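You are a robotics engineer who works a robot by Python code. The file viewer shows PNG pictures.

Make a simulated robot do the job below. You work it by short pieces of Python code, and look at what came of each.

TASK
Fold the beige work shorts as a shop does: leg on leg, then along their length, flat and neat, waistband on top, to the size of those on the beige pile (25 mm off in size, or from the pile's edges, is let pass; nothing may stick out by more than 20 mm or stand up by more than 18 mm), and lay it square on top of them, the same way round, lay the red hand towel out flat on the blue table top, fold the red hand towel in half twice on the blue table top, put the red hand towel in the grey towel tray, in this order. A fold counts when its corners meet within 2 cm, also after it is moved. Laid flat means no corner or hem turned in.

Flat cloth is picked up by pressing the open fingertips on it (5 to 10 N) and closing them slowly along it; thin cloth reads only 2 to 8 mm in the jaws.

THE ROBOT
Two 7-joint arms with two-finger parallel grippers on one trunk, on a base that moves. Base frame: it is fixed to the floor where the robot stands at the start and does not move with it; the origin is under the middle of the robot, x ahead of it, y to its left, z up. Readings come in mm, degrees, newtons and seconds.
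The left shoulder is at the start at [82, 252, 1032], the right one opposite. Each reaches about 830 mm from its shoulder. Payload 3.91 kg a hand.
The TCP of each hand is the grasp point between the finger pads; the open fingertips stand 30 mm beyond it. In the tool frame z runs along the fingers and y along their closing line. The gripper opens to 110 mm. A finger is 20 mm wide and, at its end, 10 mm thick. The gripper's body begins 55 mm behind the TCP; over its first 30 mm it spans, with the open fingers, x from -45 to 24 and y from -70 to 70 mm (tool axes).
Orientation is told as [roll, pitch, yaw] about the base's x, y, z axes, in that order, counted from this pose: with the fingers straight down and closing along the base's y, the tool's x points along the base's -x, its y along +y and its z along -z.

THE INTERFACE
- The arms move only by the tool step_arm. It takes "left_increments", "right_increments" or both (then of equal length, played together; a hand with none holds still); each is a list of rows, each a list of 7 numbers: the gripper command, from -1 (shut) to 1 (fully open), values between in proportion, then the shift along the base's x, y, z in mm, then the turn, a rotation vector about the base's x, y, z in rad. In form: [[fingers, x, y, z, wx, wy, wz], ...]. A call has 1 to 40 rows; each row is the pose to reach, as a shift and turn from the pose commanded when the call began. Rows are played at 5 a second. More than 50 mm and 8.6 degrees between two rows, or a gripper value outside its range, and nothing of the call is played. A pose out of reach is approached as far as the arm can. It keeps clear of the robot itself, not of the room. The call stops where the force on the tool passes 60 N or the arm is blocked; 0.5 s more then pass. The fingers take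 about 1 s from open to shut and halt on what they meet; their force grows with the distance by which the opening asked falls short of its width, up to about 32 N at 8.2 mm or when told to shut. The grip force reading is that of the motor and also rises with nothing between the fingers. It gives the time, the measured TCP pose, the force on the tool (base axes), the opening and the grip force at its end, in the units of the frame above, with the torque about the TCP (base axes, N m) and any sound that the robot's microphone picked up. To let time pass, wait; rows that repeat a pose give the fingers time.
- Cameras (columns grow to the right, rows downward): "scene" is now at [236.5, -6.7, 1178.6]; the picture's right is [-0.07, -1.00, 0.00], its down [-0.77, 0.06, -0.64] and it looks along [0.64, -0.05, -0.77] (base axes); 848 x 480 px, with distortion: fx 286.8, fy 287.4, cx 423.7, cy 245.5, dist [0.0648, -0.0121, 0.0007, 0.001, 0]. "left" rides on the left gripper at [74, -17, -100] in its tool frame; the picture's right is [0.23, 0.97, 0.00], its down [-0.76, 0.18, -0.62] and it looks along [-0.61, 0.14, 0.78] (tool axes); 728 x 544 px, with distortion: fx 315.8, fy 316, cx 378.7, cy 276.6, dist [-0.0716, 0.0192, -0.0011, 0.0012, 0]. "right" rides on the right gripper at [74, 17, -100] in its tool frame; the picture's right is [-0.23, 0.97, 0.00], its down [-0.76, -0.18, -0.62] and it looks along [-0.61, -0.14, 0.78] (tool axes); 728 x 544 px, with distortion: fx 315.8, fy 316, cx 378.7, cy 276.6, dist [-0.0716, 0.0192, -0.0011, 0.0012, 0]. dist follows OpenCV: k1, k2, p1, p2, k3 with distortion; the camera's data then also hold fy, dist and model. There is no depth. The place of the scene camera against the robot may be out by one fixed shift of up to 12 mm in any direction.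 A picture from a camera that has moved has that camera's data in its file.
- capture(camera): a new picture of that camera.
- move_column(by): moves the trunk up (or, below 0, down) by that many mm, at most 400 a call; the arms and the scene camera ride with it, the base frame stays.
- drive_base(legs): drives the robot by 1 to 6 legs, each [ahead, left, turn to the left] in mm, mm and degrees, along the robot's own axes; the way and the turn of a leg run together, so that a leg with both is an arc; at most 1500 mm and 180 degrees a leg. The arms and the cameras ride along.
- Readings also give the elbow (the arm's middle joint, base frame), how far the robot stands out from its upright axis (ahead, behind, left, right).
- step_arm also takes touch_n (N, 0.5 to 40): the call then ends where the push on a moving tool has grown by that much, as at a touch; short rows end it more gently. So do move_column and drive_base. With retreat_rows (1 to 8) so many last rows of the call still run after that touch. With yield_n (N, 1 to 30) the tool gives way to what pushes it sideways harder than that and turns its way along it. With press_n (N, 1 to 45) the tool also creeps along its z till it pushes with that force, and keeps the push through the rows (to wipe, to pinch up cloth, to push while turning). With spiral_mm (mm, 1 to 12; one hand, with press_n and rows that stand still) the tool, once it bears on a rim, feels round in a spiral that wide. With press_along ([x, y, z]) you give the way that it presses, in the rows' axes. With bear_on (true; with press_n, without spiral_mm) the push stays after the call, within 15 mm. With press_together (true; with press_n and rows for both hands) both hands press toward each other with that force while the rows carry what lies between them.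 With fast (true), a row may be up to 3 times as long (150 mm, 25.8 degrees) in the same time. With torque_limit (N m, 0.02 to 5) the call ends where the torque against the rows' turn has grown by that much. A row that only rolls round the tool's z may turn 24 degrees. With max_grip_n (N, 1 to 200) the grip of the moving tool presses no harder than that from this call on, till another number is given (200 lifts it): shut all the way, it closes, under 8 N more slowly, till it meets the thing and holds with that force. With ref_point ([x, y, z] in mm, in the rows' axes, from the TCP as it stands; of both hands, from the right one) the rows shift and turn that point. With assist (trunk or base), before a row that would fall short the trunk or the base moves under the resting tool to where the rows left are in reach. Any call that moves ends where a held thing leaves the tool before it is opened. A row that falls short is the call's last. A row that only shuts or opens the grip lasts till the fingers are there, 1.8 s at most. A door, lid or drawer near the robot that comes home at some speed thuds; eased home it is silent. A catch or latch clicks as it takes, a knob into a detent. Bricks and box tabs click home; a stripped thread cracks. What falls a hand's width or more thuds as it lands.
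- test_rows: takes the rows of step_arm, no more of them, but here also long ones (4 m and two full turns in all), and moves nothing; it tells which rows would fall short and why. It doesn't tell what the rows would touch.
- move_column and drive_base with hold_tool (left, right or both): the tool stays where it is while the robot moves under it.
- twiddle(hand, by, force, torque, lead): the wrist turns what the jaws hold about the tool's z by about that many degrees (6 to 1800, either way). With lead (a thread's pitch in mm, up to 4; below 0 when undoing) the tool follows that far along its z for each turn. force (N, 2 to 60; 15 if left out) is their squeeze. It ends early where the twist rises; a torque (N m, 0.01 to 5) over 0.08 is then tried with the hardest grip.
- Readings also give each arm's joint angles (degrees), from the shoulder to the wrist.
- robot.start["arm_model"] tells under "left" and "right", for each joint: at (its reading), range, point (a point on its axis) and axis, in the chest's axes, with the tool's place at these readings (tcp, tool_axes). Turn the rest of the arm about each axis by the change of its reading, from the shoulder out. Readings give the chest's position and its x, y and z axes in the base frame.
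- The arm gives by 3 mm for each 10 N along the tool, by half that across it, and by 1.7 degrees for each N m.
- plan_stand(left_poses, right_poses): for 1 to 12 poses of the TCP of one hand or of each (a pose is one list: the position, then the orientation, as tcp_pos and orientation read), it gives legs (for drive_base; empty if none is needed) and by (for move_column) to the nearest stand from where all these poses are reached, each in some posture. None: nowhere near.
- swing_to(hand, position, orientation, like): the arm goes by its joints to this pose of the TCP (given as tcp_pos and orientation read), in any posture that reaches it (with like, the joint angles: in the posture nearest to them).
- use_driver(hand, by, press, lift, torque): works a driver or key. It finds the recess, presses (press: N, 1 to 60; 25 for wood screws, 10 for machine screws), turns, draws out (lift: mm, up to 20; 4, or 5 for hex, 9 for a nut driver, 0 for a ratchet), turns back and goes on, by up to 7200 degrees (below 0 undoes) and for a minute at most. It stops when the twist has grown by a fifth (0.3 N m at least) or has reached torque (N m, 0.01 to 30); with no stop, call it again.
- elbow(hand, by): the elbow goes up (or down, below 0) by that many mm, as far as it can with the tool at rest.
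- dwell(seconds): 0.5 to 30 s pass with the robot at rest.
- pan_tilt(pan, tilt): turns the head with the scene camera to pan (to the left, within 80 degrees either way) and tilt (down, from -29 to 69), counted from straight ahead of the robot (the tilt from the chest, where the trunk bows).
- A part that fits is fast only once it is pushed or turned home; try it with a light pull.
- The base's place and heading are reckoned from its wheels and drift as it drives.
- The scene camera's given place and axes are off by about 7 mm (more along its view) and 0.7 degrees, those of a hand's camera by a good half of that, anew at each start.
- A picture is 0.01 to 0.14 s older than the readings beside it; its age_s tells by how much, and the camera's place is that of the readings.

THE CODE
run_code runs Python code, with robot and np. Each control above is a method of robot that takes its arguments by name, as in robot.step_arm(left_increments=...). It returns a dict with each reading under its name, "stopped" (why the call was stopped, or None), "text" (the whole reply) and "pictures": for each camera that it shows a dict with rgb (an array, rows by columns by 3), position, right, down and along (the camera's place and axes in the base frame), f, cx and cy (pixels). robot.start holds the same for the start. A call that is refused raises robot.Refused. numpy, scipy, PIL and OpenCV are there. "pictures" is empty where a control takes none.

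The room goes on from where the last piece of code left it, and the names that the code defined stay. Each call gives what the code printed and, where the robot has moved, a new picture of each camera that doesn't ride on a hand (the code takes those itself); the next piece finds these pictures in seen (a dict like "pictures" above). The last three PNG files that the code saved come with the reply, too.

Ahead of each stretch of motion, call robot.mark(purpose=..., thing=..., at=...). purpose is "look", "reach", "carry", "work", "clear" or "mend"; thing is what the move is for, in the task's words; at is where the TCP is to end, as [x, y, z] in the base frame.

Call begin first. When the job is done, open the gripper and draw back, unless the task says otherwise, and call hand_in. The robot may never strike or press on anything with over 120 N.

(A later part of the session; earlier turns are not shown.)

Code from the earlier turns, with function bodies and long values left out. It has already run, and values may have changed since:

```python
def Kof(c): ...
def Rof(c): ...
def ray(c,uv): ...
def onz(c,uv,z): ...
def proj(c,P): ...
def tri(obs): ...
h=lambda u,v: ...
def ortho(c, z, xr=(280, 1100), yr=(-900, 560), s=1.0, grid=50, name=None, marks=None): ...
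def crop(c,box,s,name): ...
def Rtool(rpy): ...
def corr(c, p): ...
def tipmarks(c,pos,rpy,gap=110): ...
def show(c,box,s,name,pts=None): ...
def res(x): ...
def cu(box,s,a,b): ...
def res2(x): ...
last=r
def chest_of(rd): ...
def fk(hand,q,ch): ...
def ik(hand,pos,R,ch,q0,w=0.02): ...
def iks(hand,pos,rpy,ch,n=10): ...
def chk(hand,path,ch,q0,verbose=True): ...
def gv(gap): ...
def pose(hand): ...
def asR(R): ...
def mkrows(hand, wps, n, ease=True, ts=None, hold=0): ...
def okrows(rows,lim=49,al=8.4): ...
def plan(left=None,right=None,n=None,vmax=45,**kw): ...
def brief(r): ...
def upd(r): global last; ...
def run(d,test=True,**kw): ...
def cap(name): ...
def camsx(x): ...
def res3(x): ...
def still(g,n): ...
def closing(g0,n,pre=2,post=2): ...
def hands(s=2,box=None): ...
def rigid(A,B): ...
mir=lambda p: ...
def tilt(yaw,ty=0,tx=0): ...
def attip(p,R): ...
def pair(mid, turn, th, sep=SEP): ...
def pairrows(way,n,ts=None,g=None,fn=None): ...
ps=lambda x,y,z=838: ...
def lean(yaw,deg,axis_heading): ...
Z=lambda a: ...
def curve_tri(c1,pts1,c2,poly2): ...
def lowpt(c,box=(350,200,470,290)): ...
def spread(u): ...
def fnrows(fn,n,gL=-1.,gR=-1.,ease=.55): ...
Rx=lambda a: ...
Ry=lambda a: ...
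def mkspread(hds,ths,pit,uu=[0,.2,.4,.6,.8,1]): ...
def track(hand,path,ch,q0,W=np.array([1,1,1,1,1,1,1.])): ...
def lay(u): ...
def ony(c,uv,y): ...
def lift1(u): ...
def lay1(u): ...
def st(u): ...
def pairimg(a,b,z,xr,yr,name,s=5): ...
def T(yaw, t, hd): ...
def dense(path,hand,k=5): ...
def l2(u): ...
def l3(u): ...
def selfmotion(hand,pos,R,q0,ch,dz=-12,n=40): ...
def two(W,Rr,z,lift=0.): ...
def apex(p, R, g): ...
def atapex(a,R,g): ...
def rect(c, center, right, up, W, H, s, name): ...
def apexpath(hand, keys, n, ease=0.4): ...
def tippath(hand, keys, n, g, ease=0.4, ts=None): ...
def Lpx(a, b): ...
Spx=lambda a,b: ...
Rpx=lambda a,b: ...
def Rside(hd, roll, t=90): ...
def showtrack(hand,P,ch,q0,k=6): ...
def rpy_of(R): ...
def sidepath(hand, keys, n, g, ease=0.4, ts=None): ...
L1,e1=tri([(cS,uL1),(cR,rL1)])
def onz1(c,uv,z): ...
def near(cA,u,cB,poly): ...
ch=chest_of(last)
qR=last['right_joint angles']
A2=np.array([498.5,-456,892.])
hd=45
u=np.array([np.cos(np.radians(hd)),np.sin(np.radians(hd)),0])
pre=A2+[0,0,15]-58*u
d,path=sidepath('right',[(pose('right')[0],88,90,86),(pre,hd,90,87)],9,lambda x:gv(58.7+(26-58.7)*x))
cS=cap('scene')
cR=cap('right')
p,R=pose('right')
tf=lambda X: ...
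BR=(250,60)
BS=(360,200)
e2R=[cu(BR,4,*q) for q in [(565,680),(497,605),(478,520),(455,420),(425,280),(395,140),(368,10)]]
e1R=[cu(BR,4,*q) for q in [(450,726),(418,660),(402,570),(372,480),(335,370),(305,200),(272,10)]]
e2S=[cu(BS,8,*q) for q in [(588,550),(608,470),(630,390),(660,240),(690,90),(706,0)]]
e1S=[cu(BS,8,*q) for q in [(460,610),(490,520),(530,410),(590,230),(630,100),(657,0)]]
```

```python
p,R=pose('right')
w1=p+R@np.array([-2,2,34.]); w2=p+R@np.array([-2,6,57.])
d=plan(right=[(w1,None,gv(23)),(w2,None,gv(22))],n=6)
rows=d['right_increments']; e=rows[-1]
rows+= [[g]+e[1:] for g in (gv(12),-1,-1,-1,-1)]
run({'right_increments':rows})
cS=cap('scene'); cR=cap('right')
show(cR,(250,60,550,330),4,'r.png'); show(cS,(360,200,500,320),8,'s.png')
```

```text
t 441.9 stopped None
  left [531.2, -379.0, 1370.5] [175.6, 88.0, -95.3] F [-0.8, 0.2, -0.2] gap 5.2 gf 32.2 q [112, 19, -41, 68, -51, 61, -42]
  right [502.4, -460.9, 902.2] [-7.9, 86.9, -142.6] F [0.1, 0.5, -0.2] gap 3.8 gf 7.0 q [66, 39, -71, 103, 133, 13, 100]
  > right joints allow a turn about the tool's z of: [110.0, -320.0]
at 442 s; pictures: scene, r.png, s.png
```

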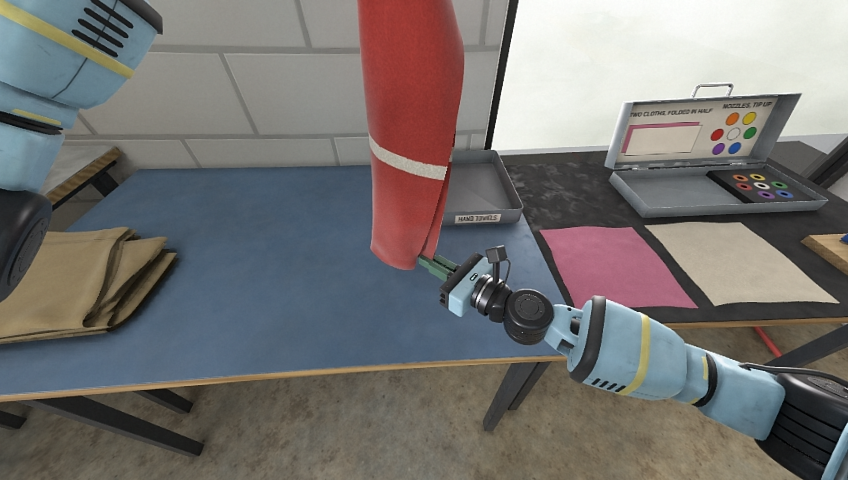

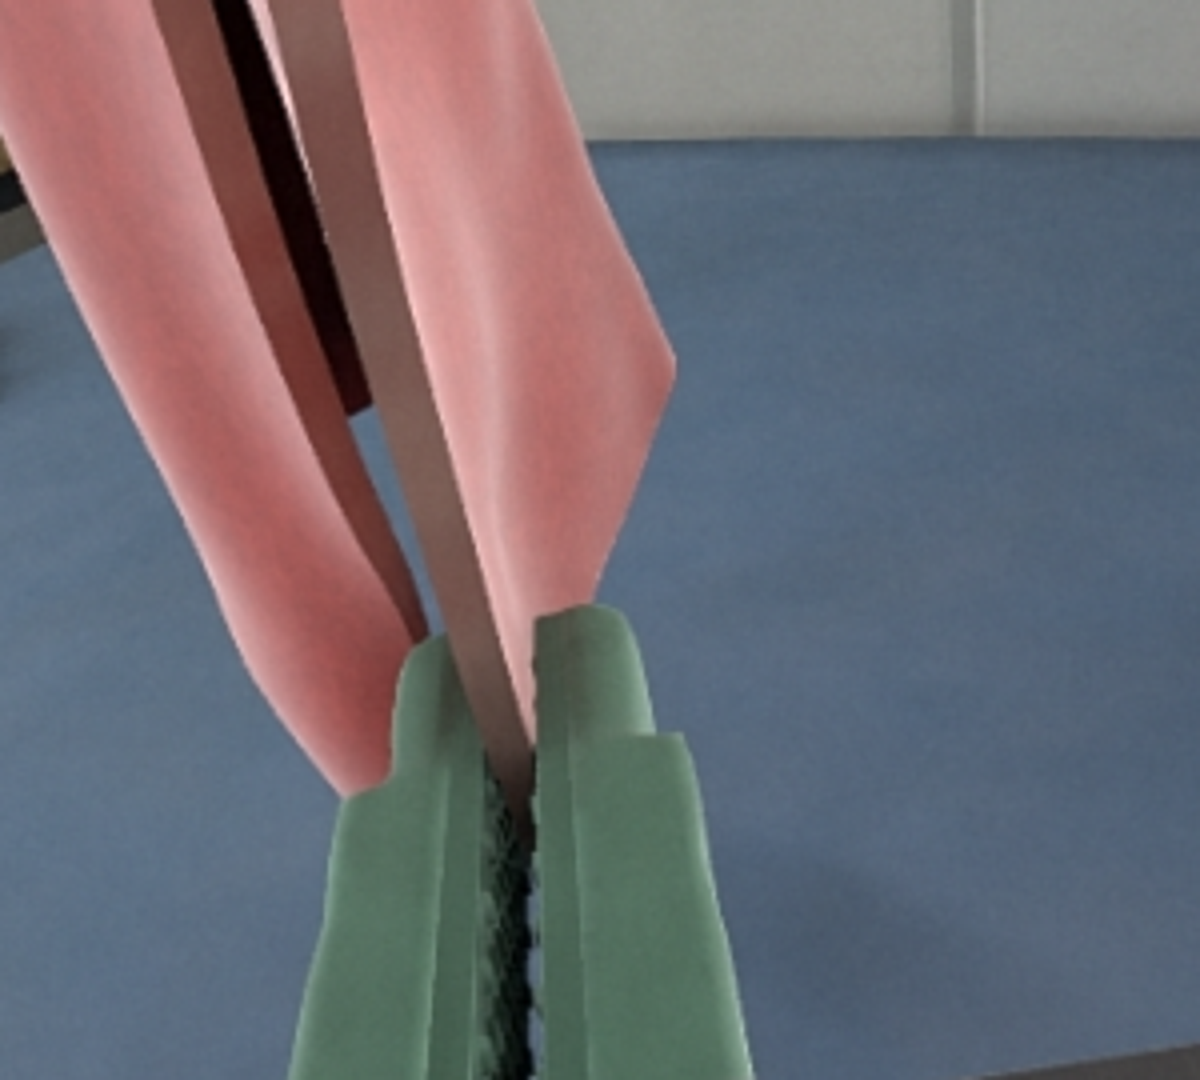

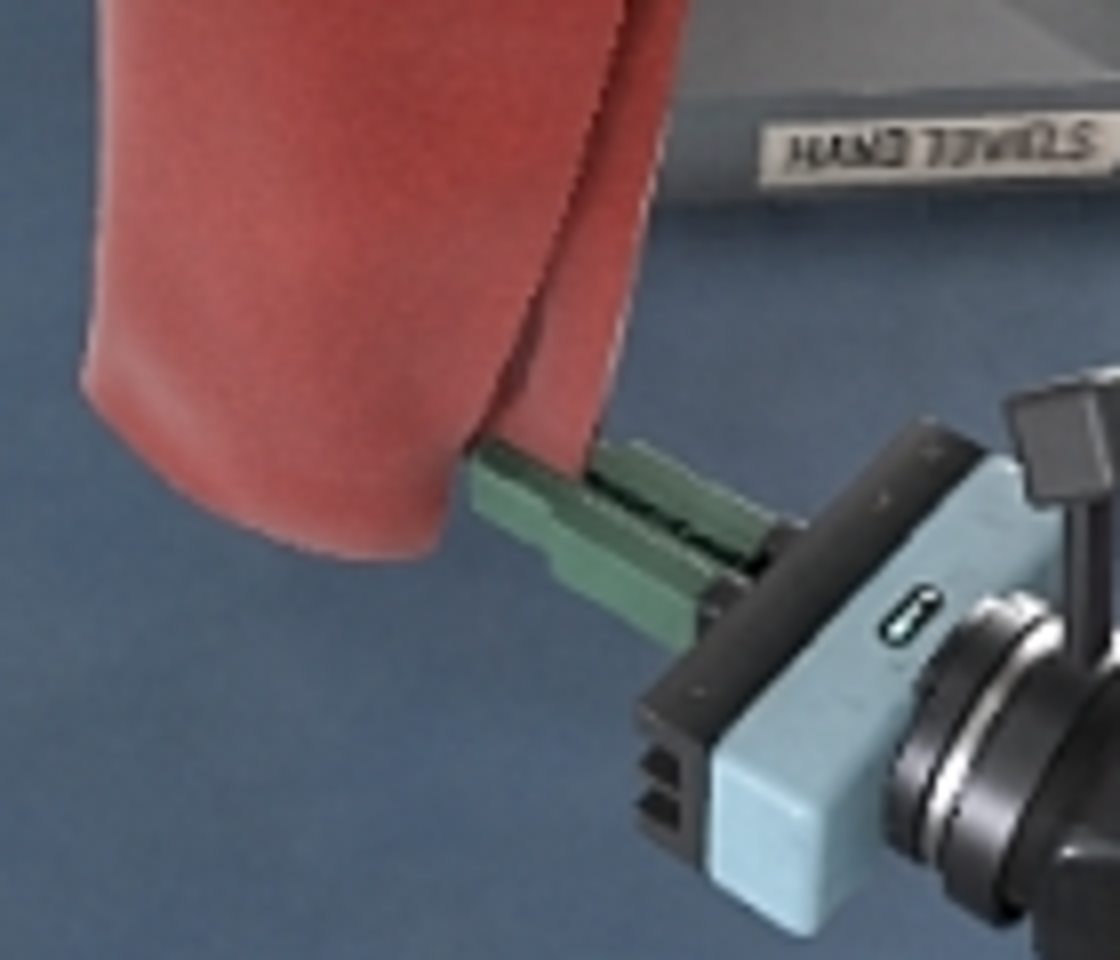

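```python
pR=pose('right')[0]; pL=pose('left')[0]
kR=[(pR,45,90,87),((535,-505,1000),62,45,85),((545,-520,1160),75,-20,85),((520,-500,1375),75,-78,86)]
kL=[(pL,-91,90,92),((500,-340,1290),-85,90,90),((465,-305,1130),-75,90,88),((455,-320,975),-68,90,86)]
n=27
dR,PR=sidepath('right',kR,n,-1.,ts=[0,1,2,3.2]); dL,PL=sidepath('left',kL,n,-1.,ts=[0,1,2,3.2])
print([round(float(np.linalg.norm(a[0]-b[0]))) for a,b in zip(PR,PL)])
print(okrows(dR['right_increments'],49),okrows(dL['left_increments'],49),np.degrees(np.linalg.norm(dR['right_increments'][-1][4:])))
print(robot.test_rows(**dR,**dL)['text'])
ch=chest_of(last)
for hd_,P in(('right',PR),('left',PL)):
    Q=track(hd_,P,ch,last[hd_+'_joint angles'])
    for i in range(0,n,4): print(hd_,P[i][0].round(),Q[i].round(),fk(hd_,Q[i],ch)[2][3].round())
    print(Q[-1].round())
```

```text
[469, 459, 448, 435, 419, 402, 382, 362, 340, 317, 292, 267, 246, 233, 227, 229, 237, 251, 269, 290, 313, 337, 361, 384, 405, 425, 443]
False True 170.62271059527833
every row is in reach
right [ 506. -465.  908.] [ 68.  40. -71. 102. 132.  11.  99.] [ 191. -846.  965.]
right [ 521. -486.  941.] [ 72.  43. -68. 100. 126.  -2.  94.] [ 197. -861.  989.]
right [ 535. -504.  997.] [ 74.  43. -57.  97. 122. -21.  76.] [ 203. -863.  999.]
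right [ 542. -516. 1079.] [ 79.  40. -47.  93. 122. -40.  45.] [ 226. -852. 1017.]
right [ 545. -520. 1176.] [ 88.  36. -40.  89. 119. -52.  19.] [ 256. -837. 1051.]
right [ 538. -515. 1266.] [ 97.  33. -38.  87. 115. -56.   4.] [ 279. -823. 1094.]
right [ 526. -505. 1344.] [106.  30. -36.  83. 112. -60.  -8.] [ 295. -806. 1139.]
[110.  28. -36.  81. 111. -61. -12.]
left [ 529. -376. 1367.] [112.  20. -41.  69. -51.  61. -41.] [ 332.  -57. 1164.]
left [ 517. -360. 1341.] [107.  25. -42.  78. -53.  57. -39.] [ 322.  -28. 1141.]
left [ 501. -341. 1293.] [100.  33. -42.  90. -55.  52. -37.] [ 300.   10. 1106.]
left [ 479. -317. 1209.] [ 87.  42. -42. 105. -59.  43. -38.] [ 254.   58. 1059.]
left [ 464. -305. 1117.] [ 74.  48. -43. 113. -63.  33. -43.] [ 208.   84. 1020.]
left [ 458. -307. 1046.] [ 65.  49. -45. 114. -66.  27. -49.] [182.  86. 992.]
left [ 455. -315.  994.] [ 59.  47. -46. 112. -68.  24. -54.] [168.  77. 968.]
[ 57.  45. -47. 111. -69.  23. -56.]
at 442 s; pictures: scene
```

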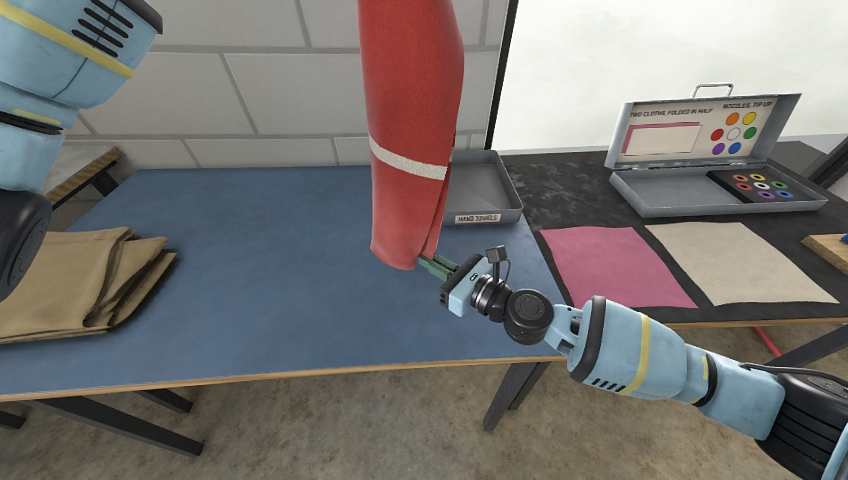

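```python
n=33
dR,PR=sidepath('right',kR,n,-1.,ts=[0,1,2,3.2],ease=.3); dL,PL=sidepath('left',kL,n,-1.,ts=[0,1,2,3.2],ease=.3)
rR=dR['right_increments']; rL=dL['left_increments']
for i,g in zip((-2,-1),(gv(15),gv(35))): rL[i][0]=g
e=np.array(rL[-1]); 
for k,f in enumerate([0,.08,.25,.5,.75,.93,1.]):
    r=e.copy(); r[0]=gv(50); r[1:4]+=np.array([-35,110,10+40*f])*f; rL.append(list(map(float,r))); rR.append(rR[-1])
print(okrows(rR,49),okrows(rL,49))
robot.mark(purpose='mend',thing='red hand towel',at=[520.,-500.,1375.])
run({'right_increments':rR,'left_increments':rL},max_grip_n=200)
cS=cap('scene'); cL,cR=hands(2,(0,0,728,544))
```

```text
True True
t 450.6 stopped None
  left [419.5, -210.1, 1024.6] [0.8, 86.1, 112.8] F [-0.8, 0.1, -0.1] gap 50.0 gf 0.0 q [42, 61, -25, 119, -49, 32, -66]
  right [520.5, -500.3, 1374.7] [71.7, -77.6, 3.0] F [0.5, 0.6, -1.6] gap 3.6 gf 6.5 q [110, 28, -35, 81, 111, -62, -12]
  > left joints allow a turn about the tool's z of: [120.0, -320.0]
  > right joints allow a turn about the tool's z of: [210.0, -160.0]
at 452 s; pictures: scene, c1.png, c2.png
```

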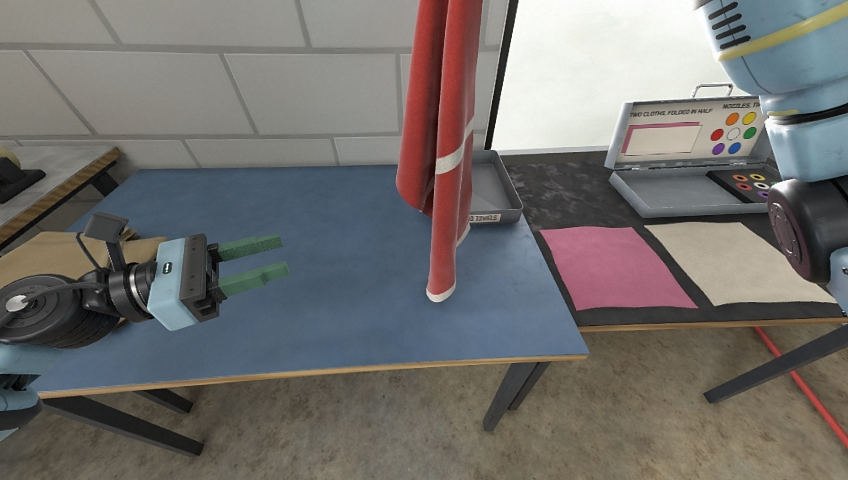

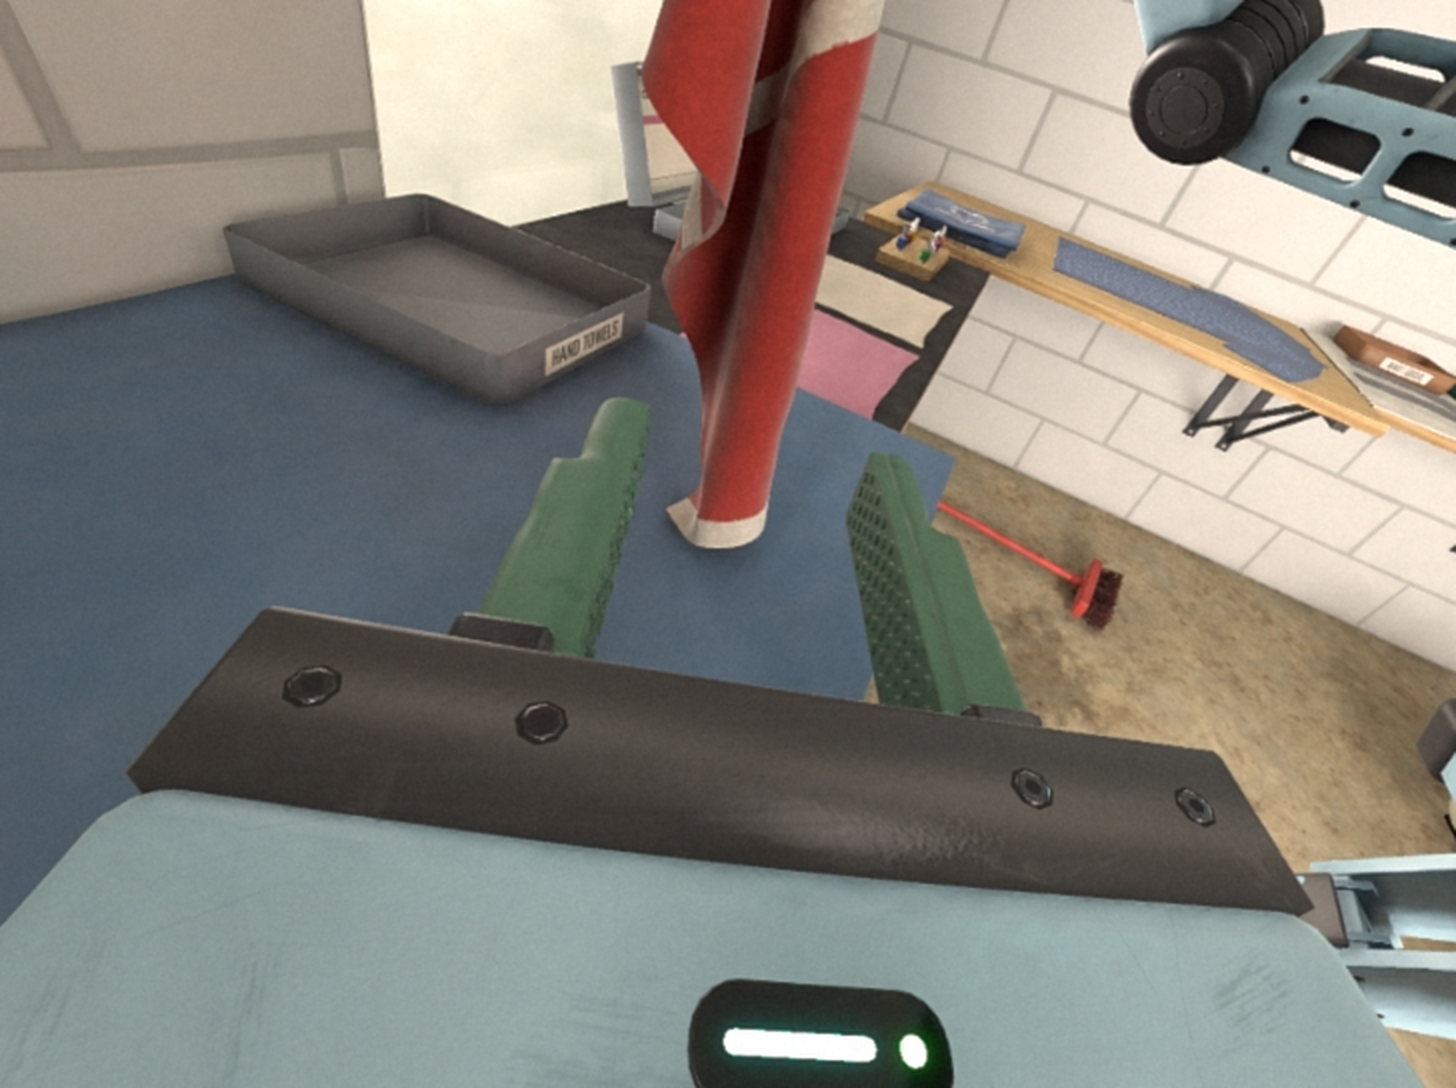

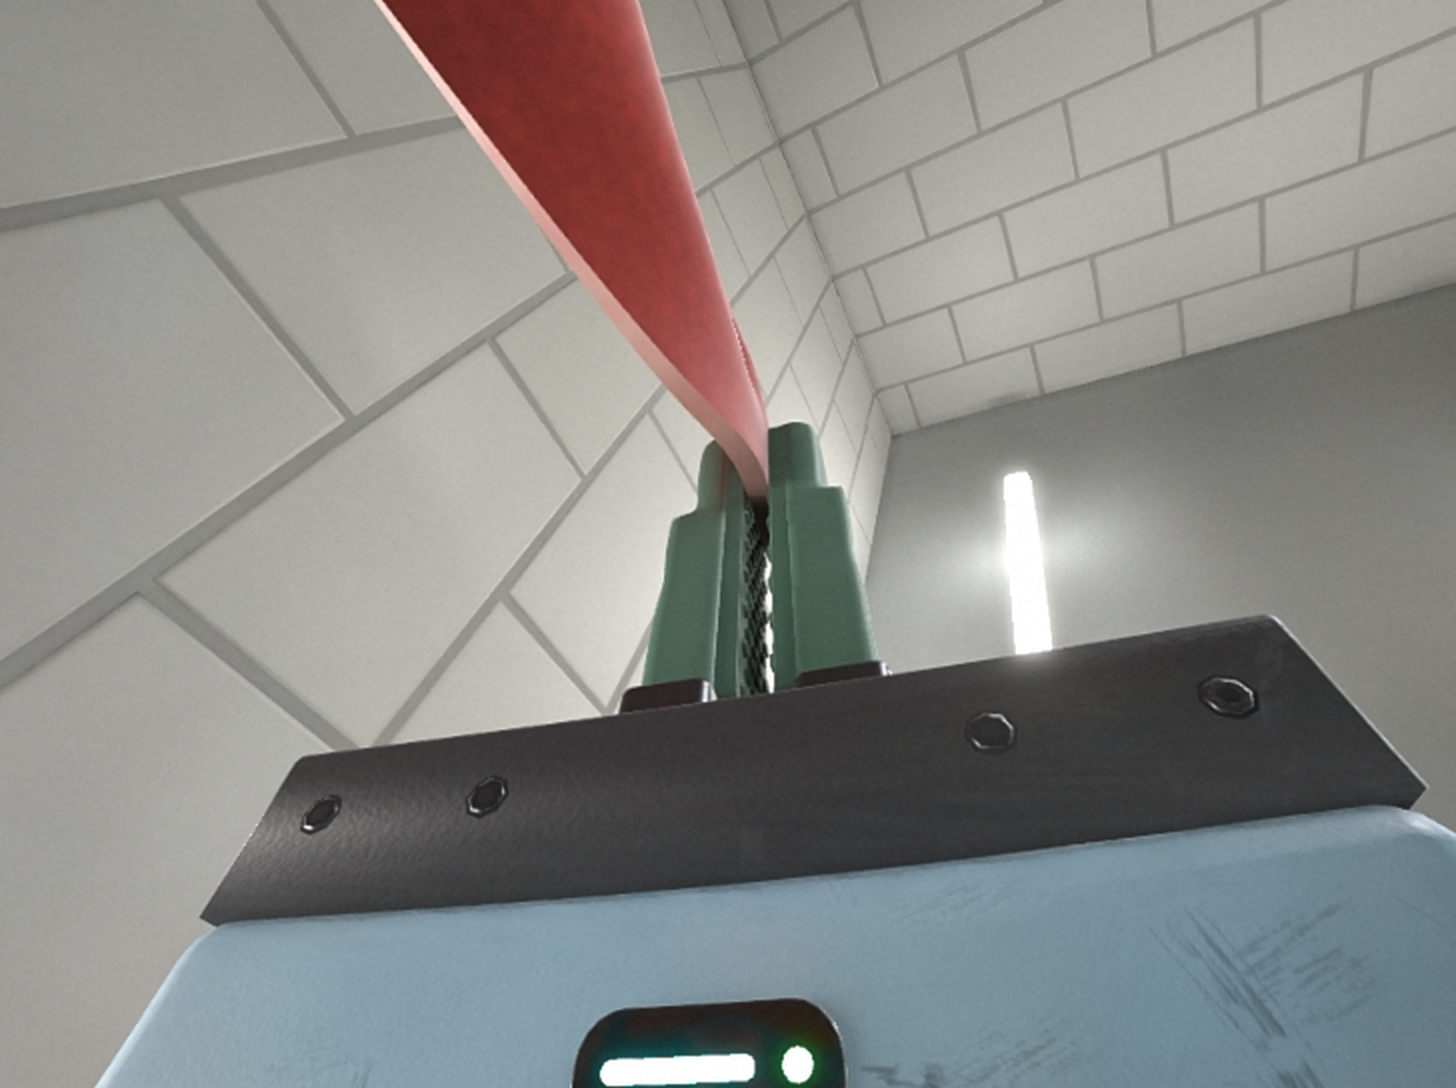

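```python
cS=cap('scene'); cL=cap('left')
show(cS,(370,0,510,310),4,'s.png'); show(cL,(290,0,470,290),4,'l.png')
for z in(1150,1100,1050,1000,950,900): print(z,proj(cS,np.array([530,-470,z])).round(),proj(cL,np.array([530,-470,z])).round())
```

```text
1150 [[445. 126.]] [[413. -62.]]
1100 [[443. 160.]] [[397.  11.]]
1050 [[441. 188.]] [[384.  70.]]
1000 [[440. 212.]] [[373. 119.]]
950 [[439. 233.]] [[364. 161.]]
900 [[438. 251.]] [[357. 197.]]
at 455 s; pictures: s.png, l.png
```

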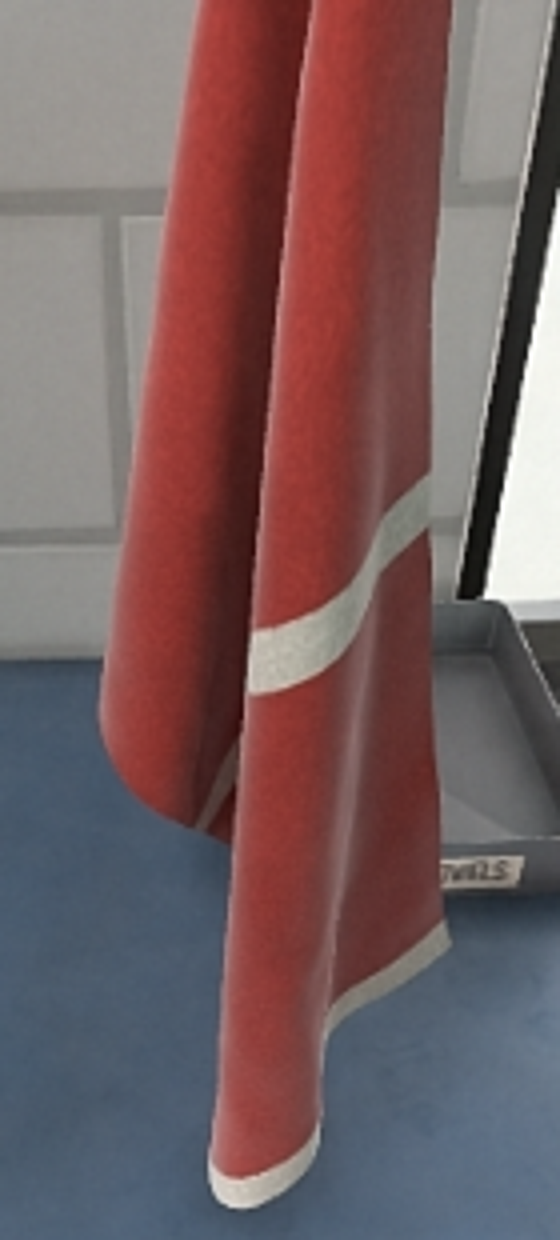

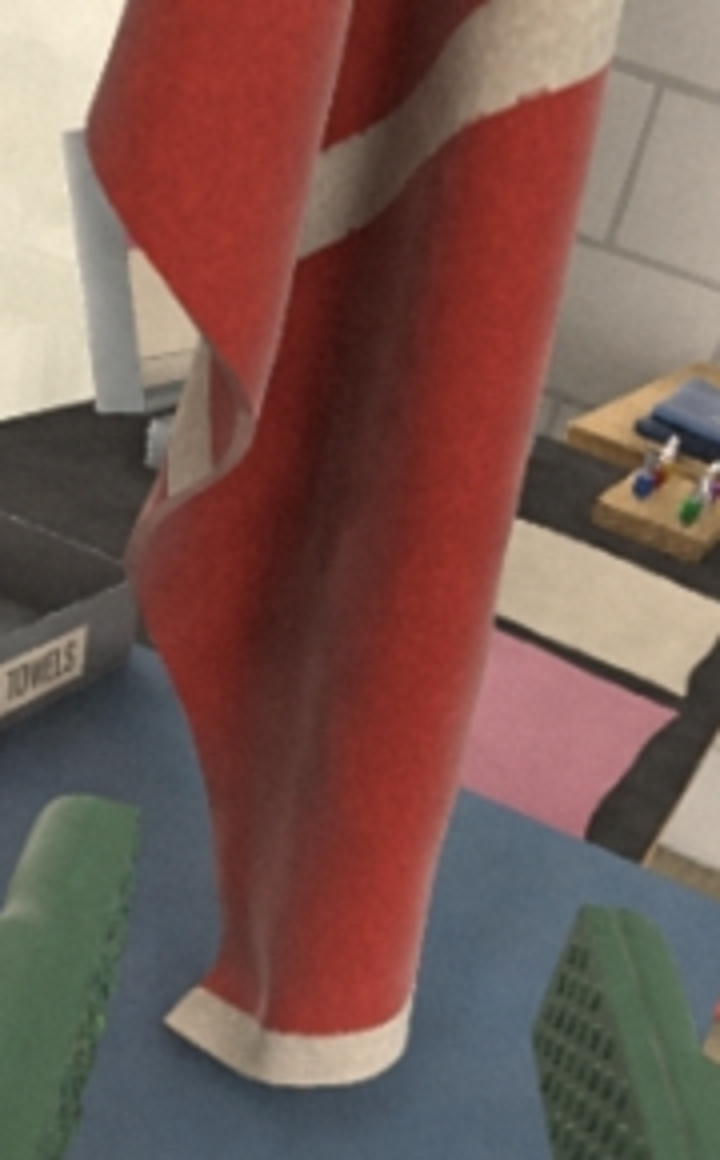

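```python
G=pose('right')[0]+pose('right')[1]@np.array([-10,0,5.])
BS=(370,0); BL=(290,0)
for nm,a,b in [('stripe',(203,828),(188,485)),('L4?',(215,1190),(290,1080))]:
    X,e=tri([(cS,cu(BS,4,*a)),(cL,cu(BL,4,*b))]); print(nm,X.round(),e,np.linalg.norm(X-G).round())
eS=[cu(BS,4,*q) for q in [(230,842),(203,828),(160,808),(125,780),(103,740),(100,700)]]
eL=[cu(BL,4,*q) for q in [(150,520),(188,485),(235,462),(250,420),(215,345),(170,285),(130,235),(95,175),(88,140)]]
for q in eS:
    X,e=near(cS,q,cL,eL); print(X.round(),e,np.linalg.norm(X-G).round())
for q in eL[-4:]:
    o,d=ray(cL,q)
    print([( (o+d*t).round().tolist(),int(np.linalg.norm(o+d*t-G))) for t in (290,320,350,380)])
print(ray(cL,q)[0].round(),G.round())
```

```text
stripe [ 558. -437.  994.] [1.0, 1.0] 396.0
L4? [ 486. -437.  814.] [3.6, 3.6] 574.0
[ 574. -451.  975.] 3.0 415.0
[ 564. -438.  988.] 0.0 402.0
[ 536. -417. 1022.] 0.0 370.0
[ 538. -404. 1036.] 0.1 361.0
[ 549. -396. 1048.] 0.1 351.0
[ 564. -395. 1058.] 0.1 343.0
[([535.0, -368.0, 1054.0], 354), ([549.0, -394.0, 1048.0], 351), ([562.0, -420.0, 1043.0], 351), ([576.0, -447.0, 1038.0], 353)]
[([543.0, -365.0, 1060.0], 349), ([557.0, -391.0, 1056.0], 346), ([572.0, -417.0, 1051.0], 345), ([587.0, -442.0, 1047.0], 347)]
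[([550.0, -362.0, 1069.0], 343), ([565.0, -388.0, 1065.0], 339), ([581.0, -413.0, 1061.0], 338), ([596.0, -439.0, 1057.0], 339)]
[([552.0, -362.0, 1074.0], 339), ([567.0, -387.0, 1070.0], 334), ([583.0, -413.0, 1067.0], 332), ([599.0, -438.0, 1064.0], 333)]
[ 401. -116. 1105.] [ 524. -495. 1384.]
at 455 s; pictures: none, as the robot has not moved
```

```python
pR=pose('right')[0]; pL=pose('left')[0]
n=19
dR,PR=sidepath('right',[(pR,75,-78,86),((510,-500,1402),82,-182,86)],n,-1.)
dL,PL=sidepath('left',[(pL,-68,90,86),((425,-215,1100),-70,90,90)],n,gv(50))
print(okrows(dR['right_increments'],49))
robot.mark(purpose='mend',thing='red hand towel',at=[510.,-500.,1402.])
run({**dR,**dL})
import time; time.sleep(2)
cS=cap('scene'); cL=cap('left')
show(cS,(350,0,530,310),4,'s.png'); show(cL,(230,0,530,330),3.5,'l.png')
```

```text
True
t 459.2 stopped None
  left [425.8, -214.7, 1099.7] [-131.4, 90.0, -21.5] F [-0.9, 0.0, 0.4] gap 50.0 gf 0.0 q [52, 61, -25, 120, -47, 33, -58]
  right [509.5, -499.8, 1402.2] [-86.0, 2.2, 172.1] F [0.7, 0.5, -1.5] gap 3.8 gf 7.0 q [110, 19, -23, 74, 107, -75, -118]
  > left joints allow a turn about the tool's z of: [130.0, -310.0]
  > right joints allow a turn about the tool's z of: [310.0, -50.0]
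at 462 s; pictures: scene, s.png, l.png
```

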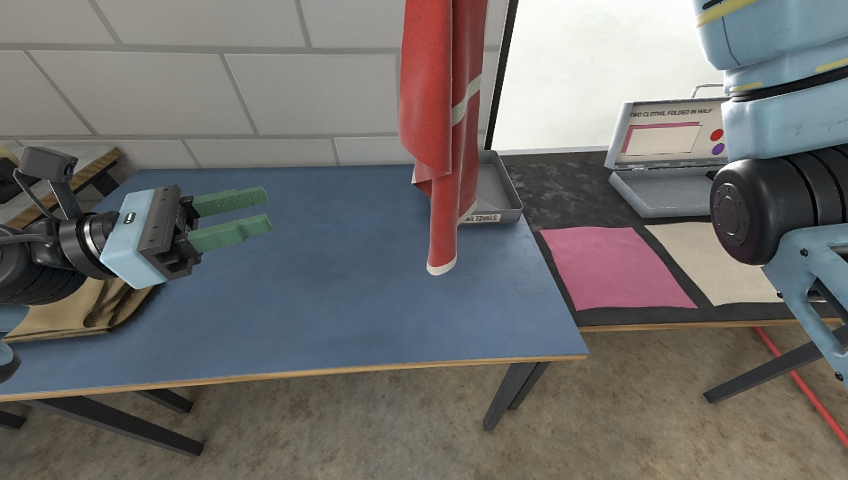

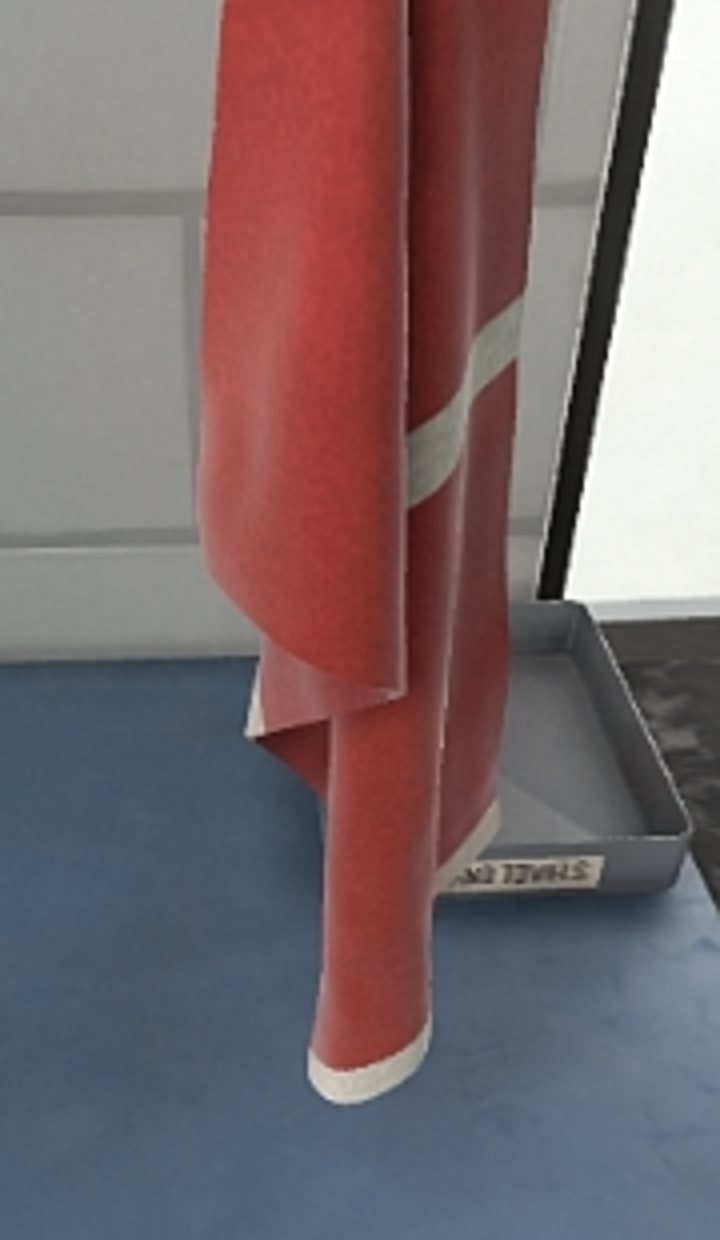

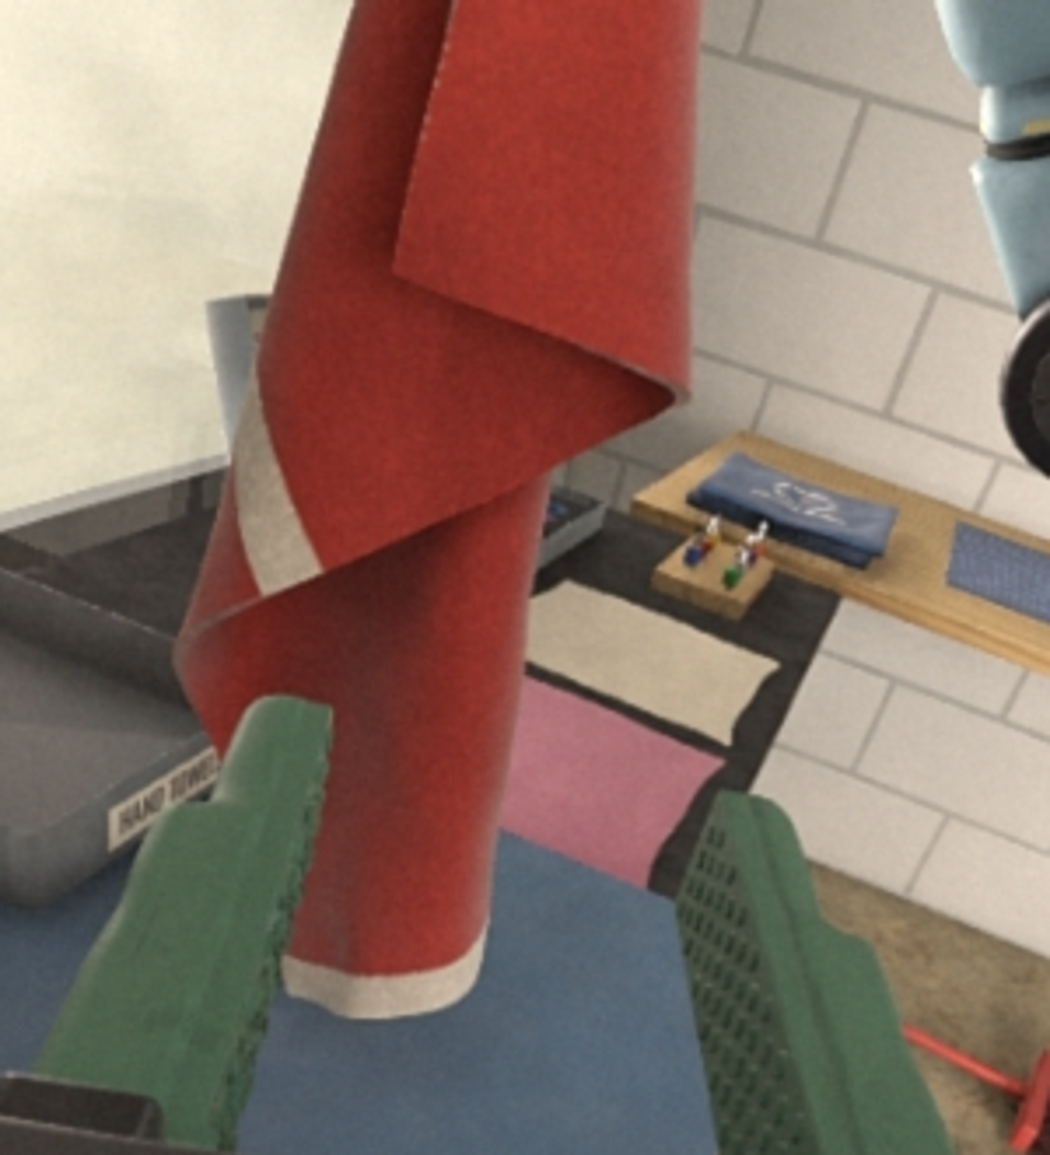

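```python
cS=cap('scene'); cL=cap('left')
show(cS,(380,60,470,200),8,'s.png'); show(cL,(230,0,530,330),3.5,'l.png')
BS=(350,0); BL=(230,0)
X,e=tri([(cS,cu(BS,4,403,695)),(cL,cu(BL,3.5,688,398))]); print('turn',X.round(),e)
G=pose('right')[0]+pose('right')[1]@np.array([-10,0,5.])
eS=[cu(BS,4,*q) for q in [(403,690),(340,675),(280,640),(230,595),(203,545),(200,480)]]
for q in [(688,398),(620,362),(550,335),(470,303),(395,272)]:
    Y,e=near(cL,cu(BL,3.5,*q),cS,eS); print(Y.round(),e,np.linalg.norm(Y-G).round())
o,d=ray(cL,cu(BL,3.5,395,272))
for t in range(260,360,15): Y=o+d*t; print(t,Y.round(),np.linalg.norm(Y-G).round(),((proj(cS,Y)[0]+.5-BS)*4).round())
ch=chest_of(last)
for P in [((480,-470,1385),Rside(115,-190,75)),((470,-450,1380),Rside(122,-200,75)),((450,-450,1380),Rside(125,-200,70))]:
    showtrack('right',[pose('right'),P],ch,last['right_joint angles'])
    print(robot.test_rows(**plan(right=[(P[0],P[1],-1)],n=12))['text'][:200])
```

```text
turn [ 469. -471. 1117.] [1.8, 1.8]
[ 468. -462. 1120.] 0.0 285.0
[ 484. -434. 1128.] 0.1 281.0
[ 501. -422. 1130.] 0.0 280.0
[ 521. -414. 1133.] 0.2 281.0
[ 540. -409. 1135.] 0.1 282.0
260 [ 514. -351. 1143.] 296.0 [ 30. 564.]
275 [ 520. -365. 1141.] 291.0 [ 73. 560.]
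290 [ 526. -378. 1139.] 287.0 [115. 555.]
305 [ 532. -392. 1138.] 285.0 [155. 550.]
320 [ 538. -405. 1136.] 282.0 [194. 546.]
335 [ 544. -419. 1134.] 281.0 [232. 541.]
350 [ 551. -433. 1132.] 280.0 [268. 537.]
[ 509.5 -499.8 1402.2] [ 1.  -0.1  0. ] [ 110.   19.  -23.   74.  107.  -75. -118.] 0 [ 318. -754. 1163.]
(480, -470, 1385) [0.9 0.5 0.2] [ 123.    6.  -24.   40.  120. -108. -147.] 0 [ 324. -678. 1237.]
every row is in reach
[ 509.5 -499.8 1402.2] [ 1.  -0.1  0. ] [ 110.   19.  -23.   74.  107.  -75. -118.] 0 [ 318. -754. 1163.]
(470, -450, 1380) [0.7 0.6 0.3] [ 125.    1.  -23.   34.  120. -113. -161.] 0 [ 322. -653. 1247.]
every row is in reach
[ 509.5 -499.8 1402.2] [ 1.  -0.1  0. ] [ 110.   19.  -23.   74.  107.  -75. -118.] 0 [ 318. -754. 1163.]
(450, -450, 1380) [0.7 0.6 0.3] [ 125.    2.  -27.   38.  123. -115. -160.] 0 [ 322. -657. 1249.]
every row is in reach
at 463 s; pictures: scene, s.png, l.png
```

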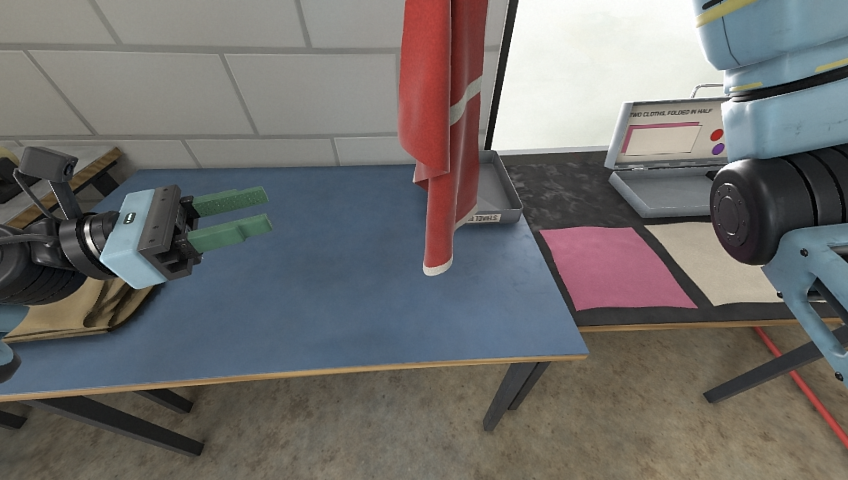

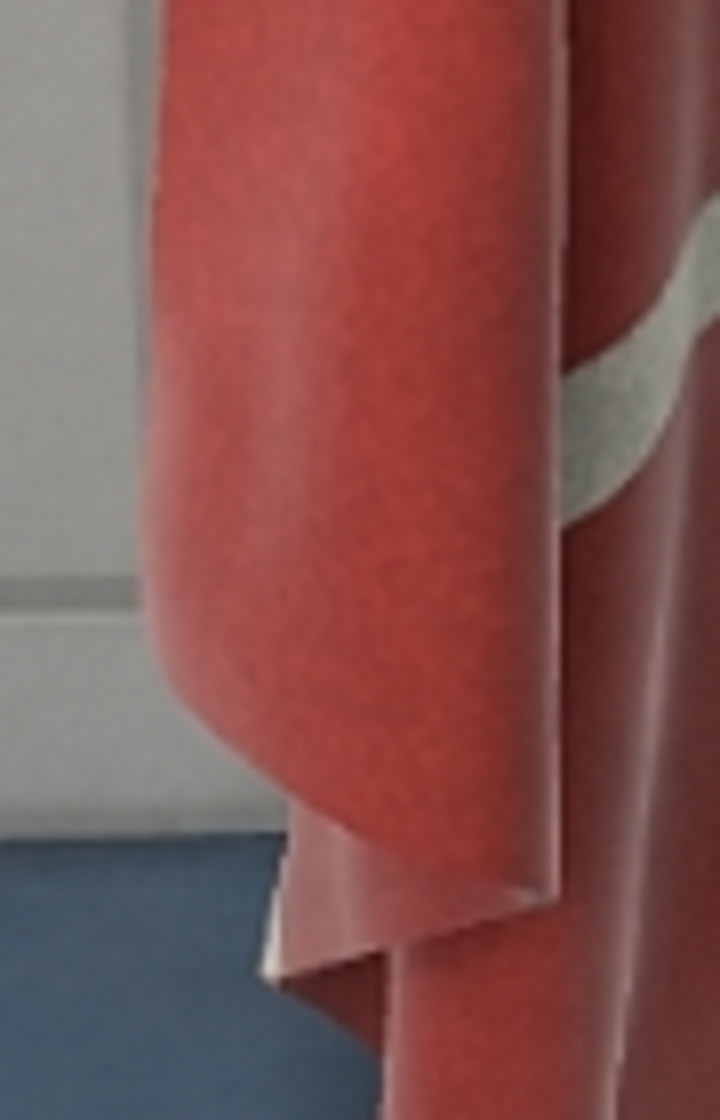

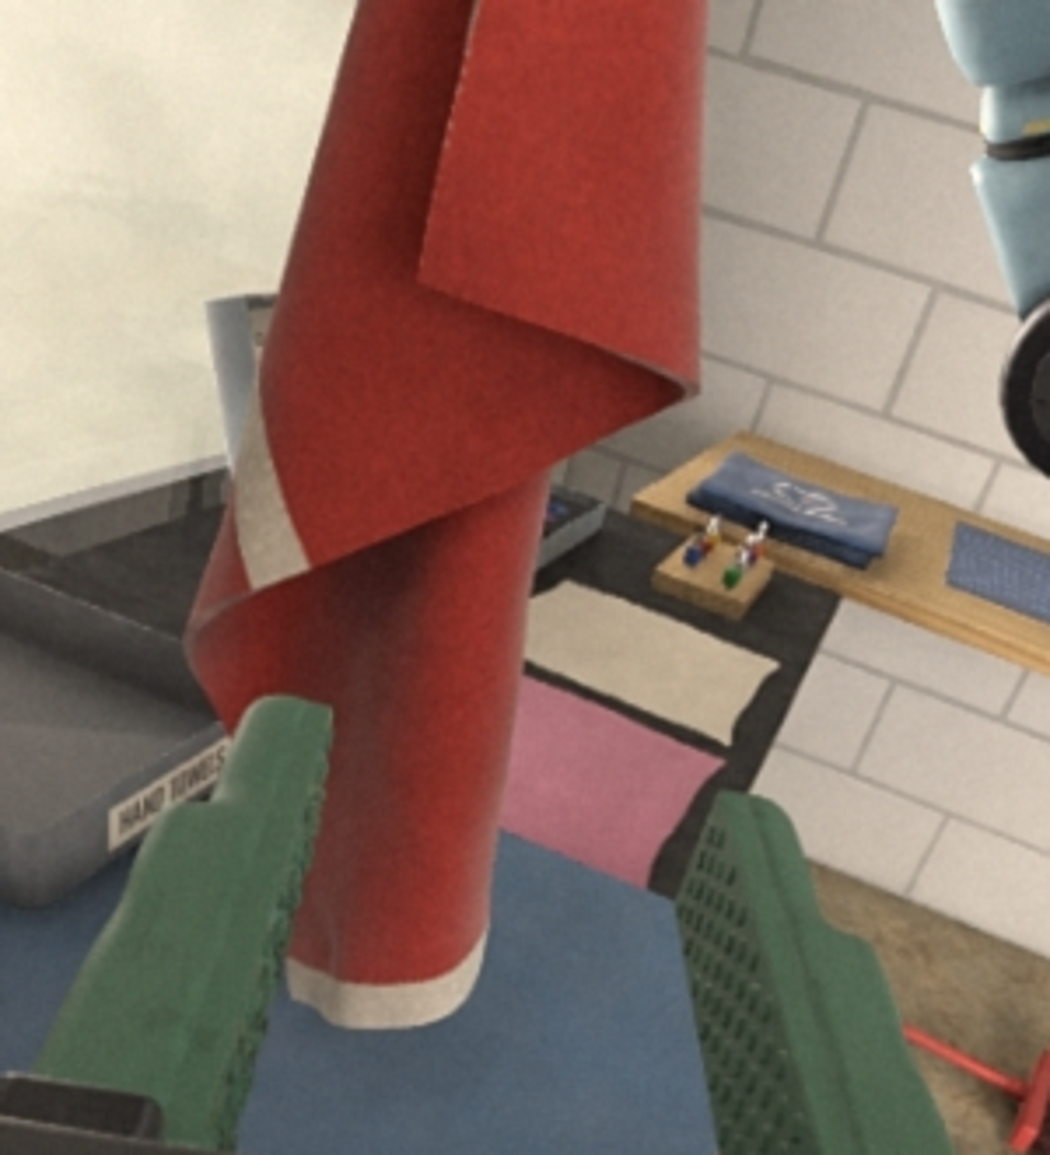

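```python
pR=pose('right')[0]; pL=pose('left')[0]
n=16
dR,PR=sidepath('right',[(pR,82,-182,86),((465,-465,1388),122,-202,76)],n,-1.,ease=.8)
dL,PL=sidepath('left',[(pL,-70,90,90),((505,-245,1080),-110,90,108)],n,gv(50))
Q=track('left',PL+[(np.array([455,-365,1125.]),Rside(-115,90,112))],ch,last['left_joint angles']); print(Q[-2].round(),Q[-1].round(),fk('left',Q[-2],ch)[2][3].round())
robot.mark(purpose='reach',thing='red hand towel',at=[455.,-365.,1125.])
run({**dR,**dL})
time.sleep(2.5)
cS=cap('scene'); cL=cap('left')
show(cS,(320,0,500,310),4,'s.png'); show(cL,(200,0,540,330),3.2,'l.png')
```

```text
[ 75.  26. -32.  63. -30.  92. -78.] [ 73.  18. -35.  79. -31.  76. -73.] [265. -21. 985.]
t 466.1 stopped None
  left [504.3, -245.2, 1080.3] [179.3, 71.9, -111.0] F [-0.8, 0.2, 0.2] gap 50.0 gf 0.1 q [75, 26, -31, 63, -30, 92, -77]
  right [465.0, -465.3, 1388.1] [-75.1, 20.9, -142.8] F [1.2, 0.3, -1.5] gap 3.8 gf 7.4 q [124, 2, -21, 37, 121, -113, -160]
  > left joints allow a turn about the tool's z of: [110.0, -280.0]
  > right joints allow a turn about the tool's z of: [340.0, -10.0]
at 469 s; pictures: scene, s.png, l.png
```

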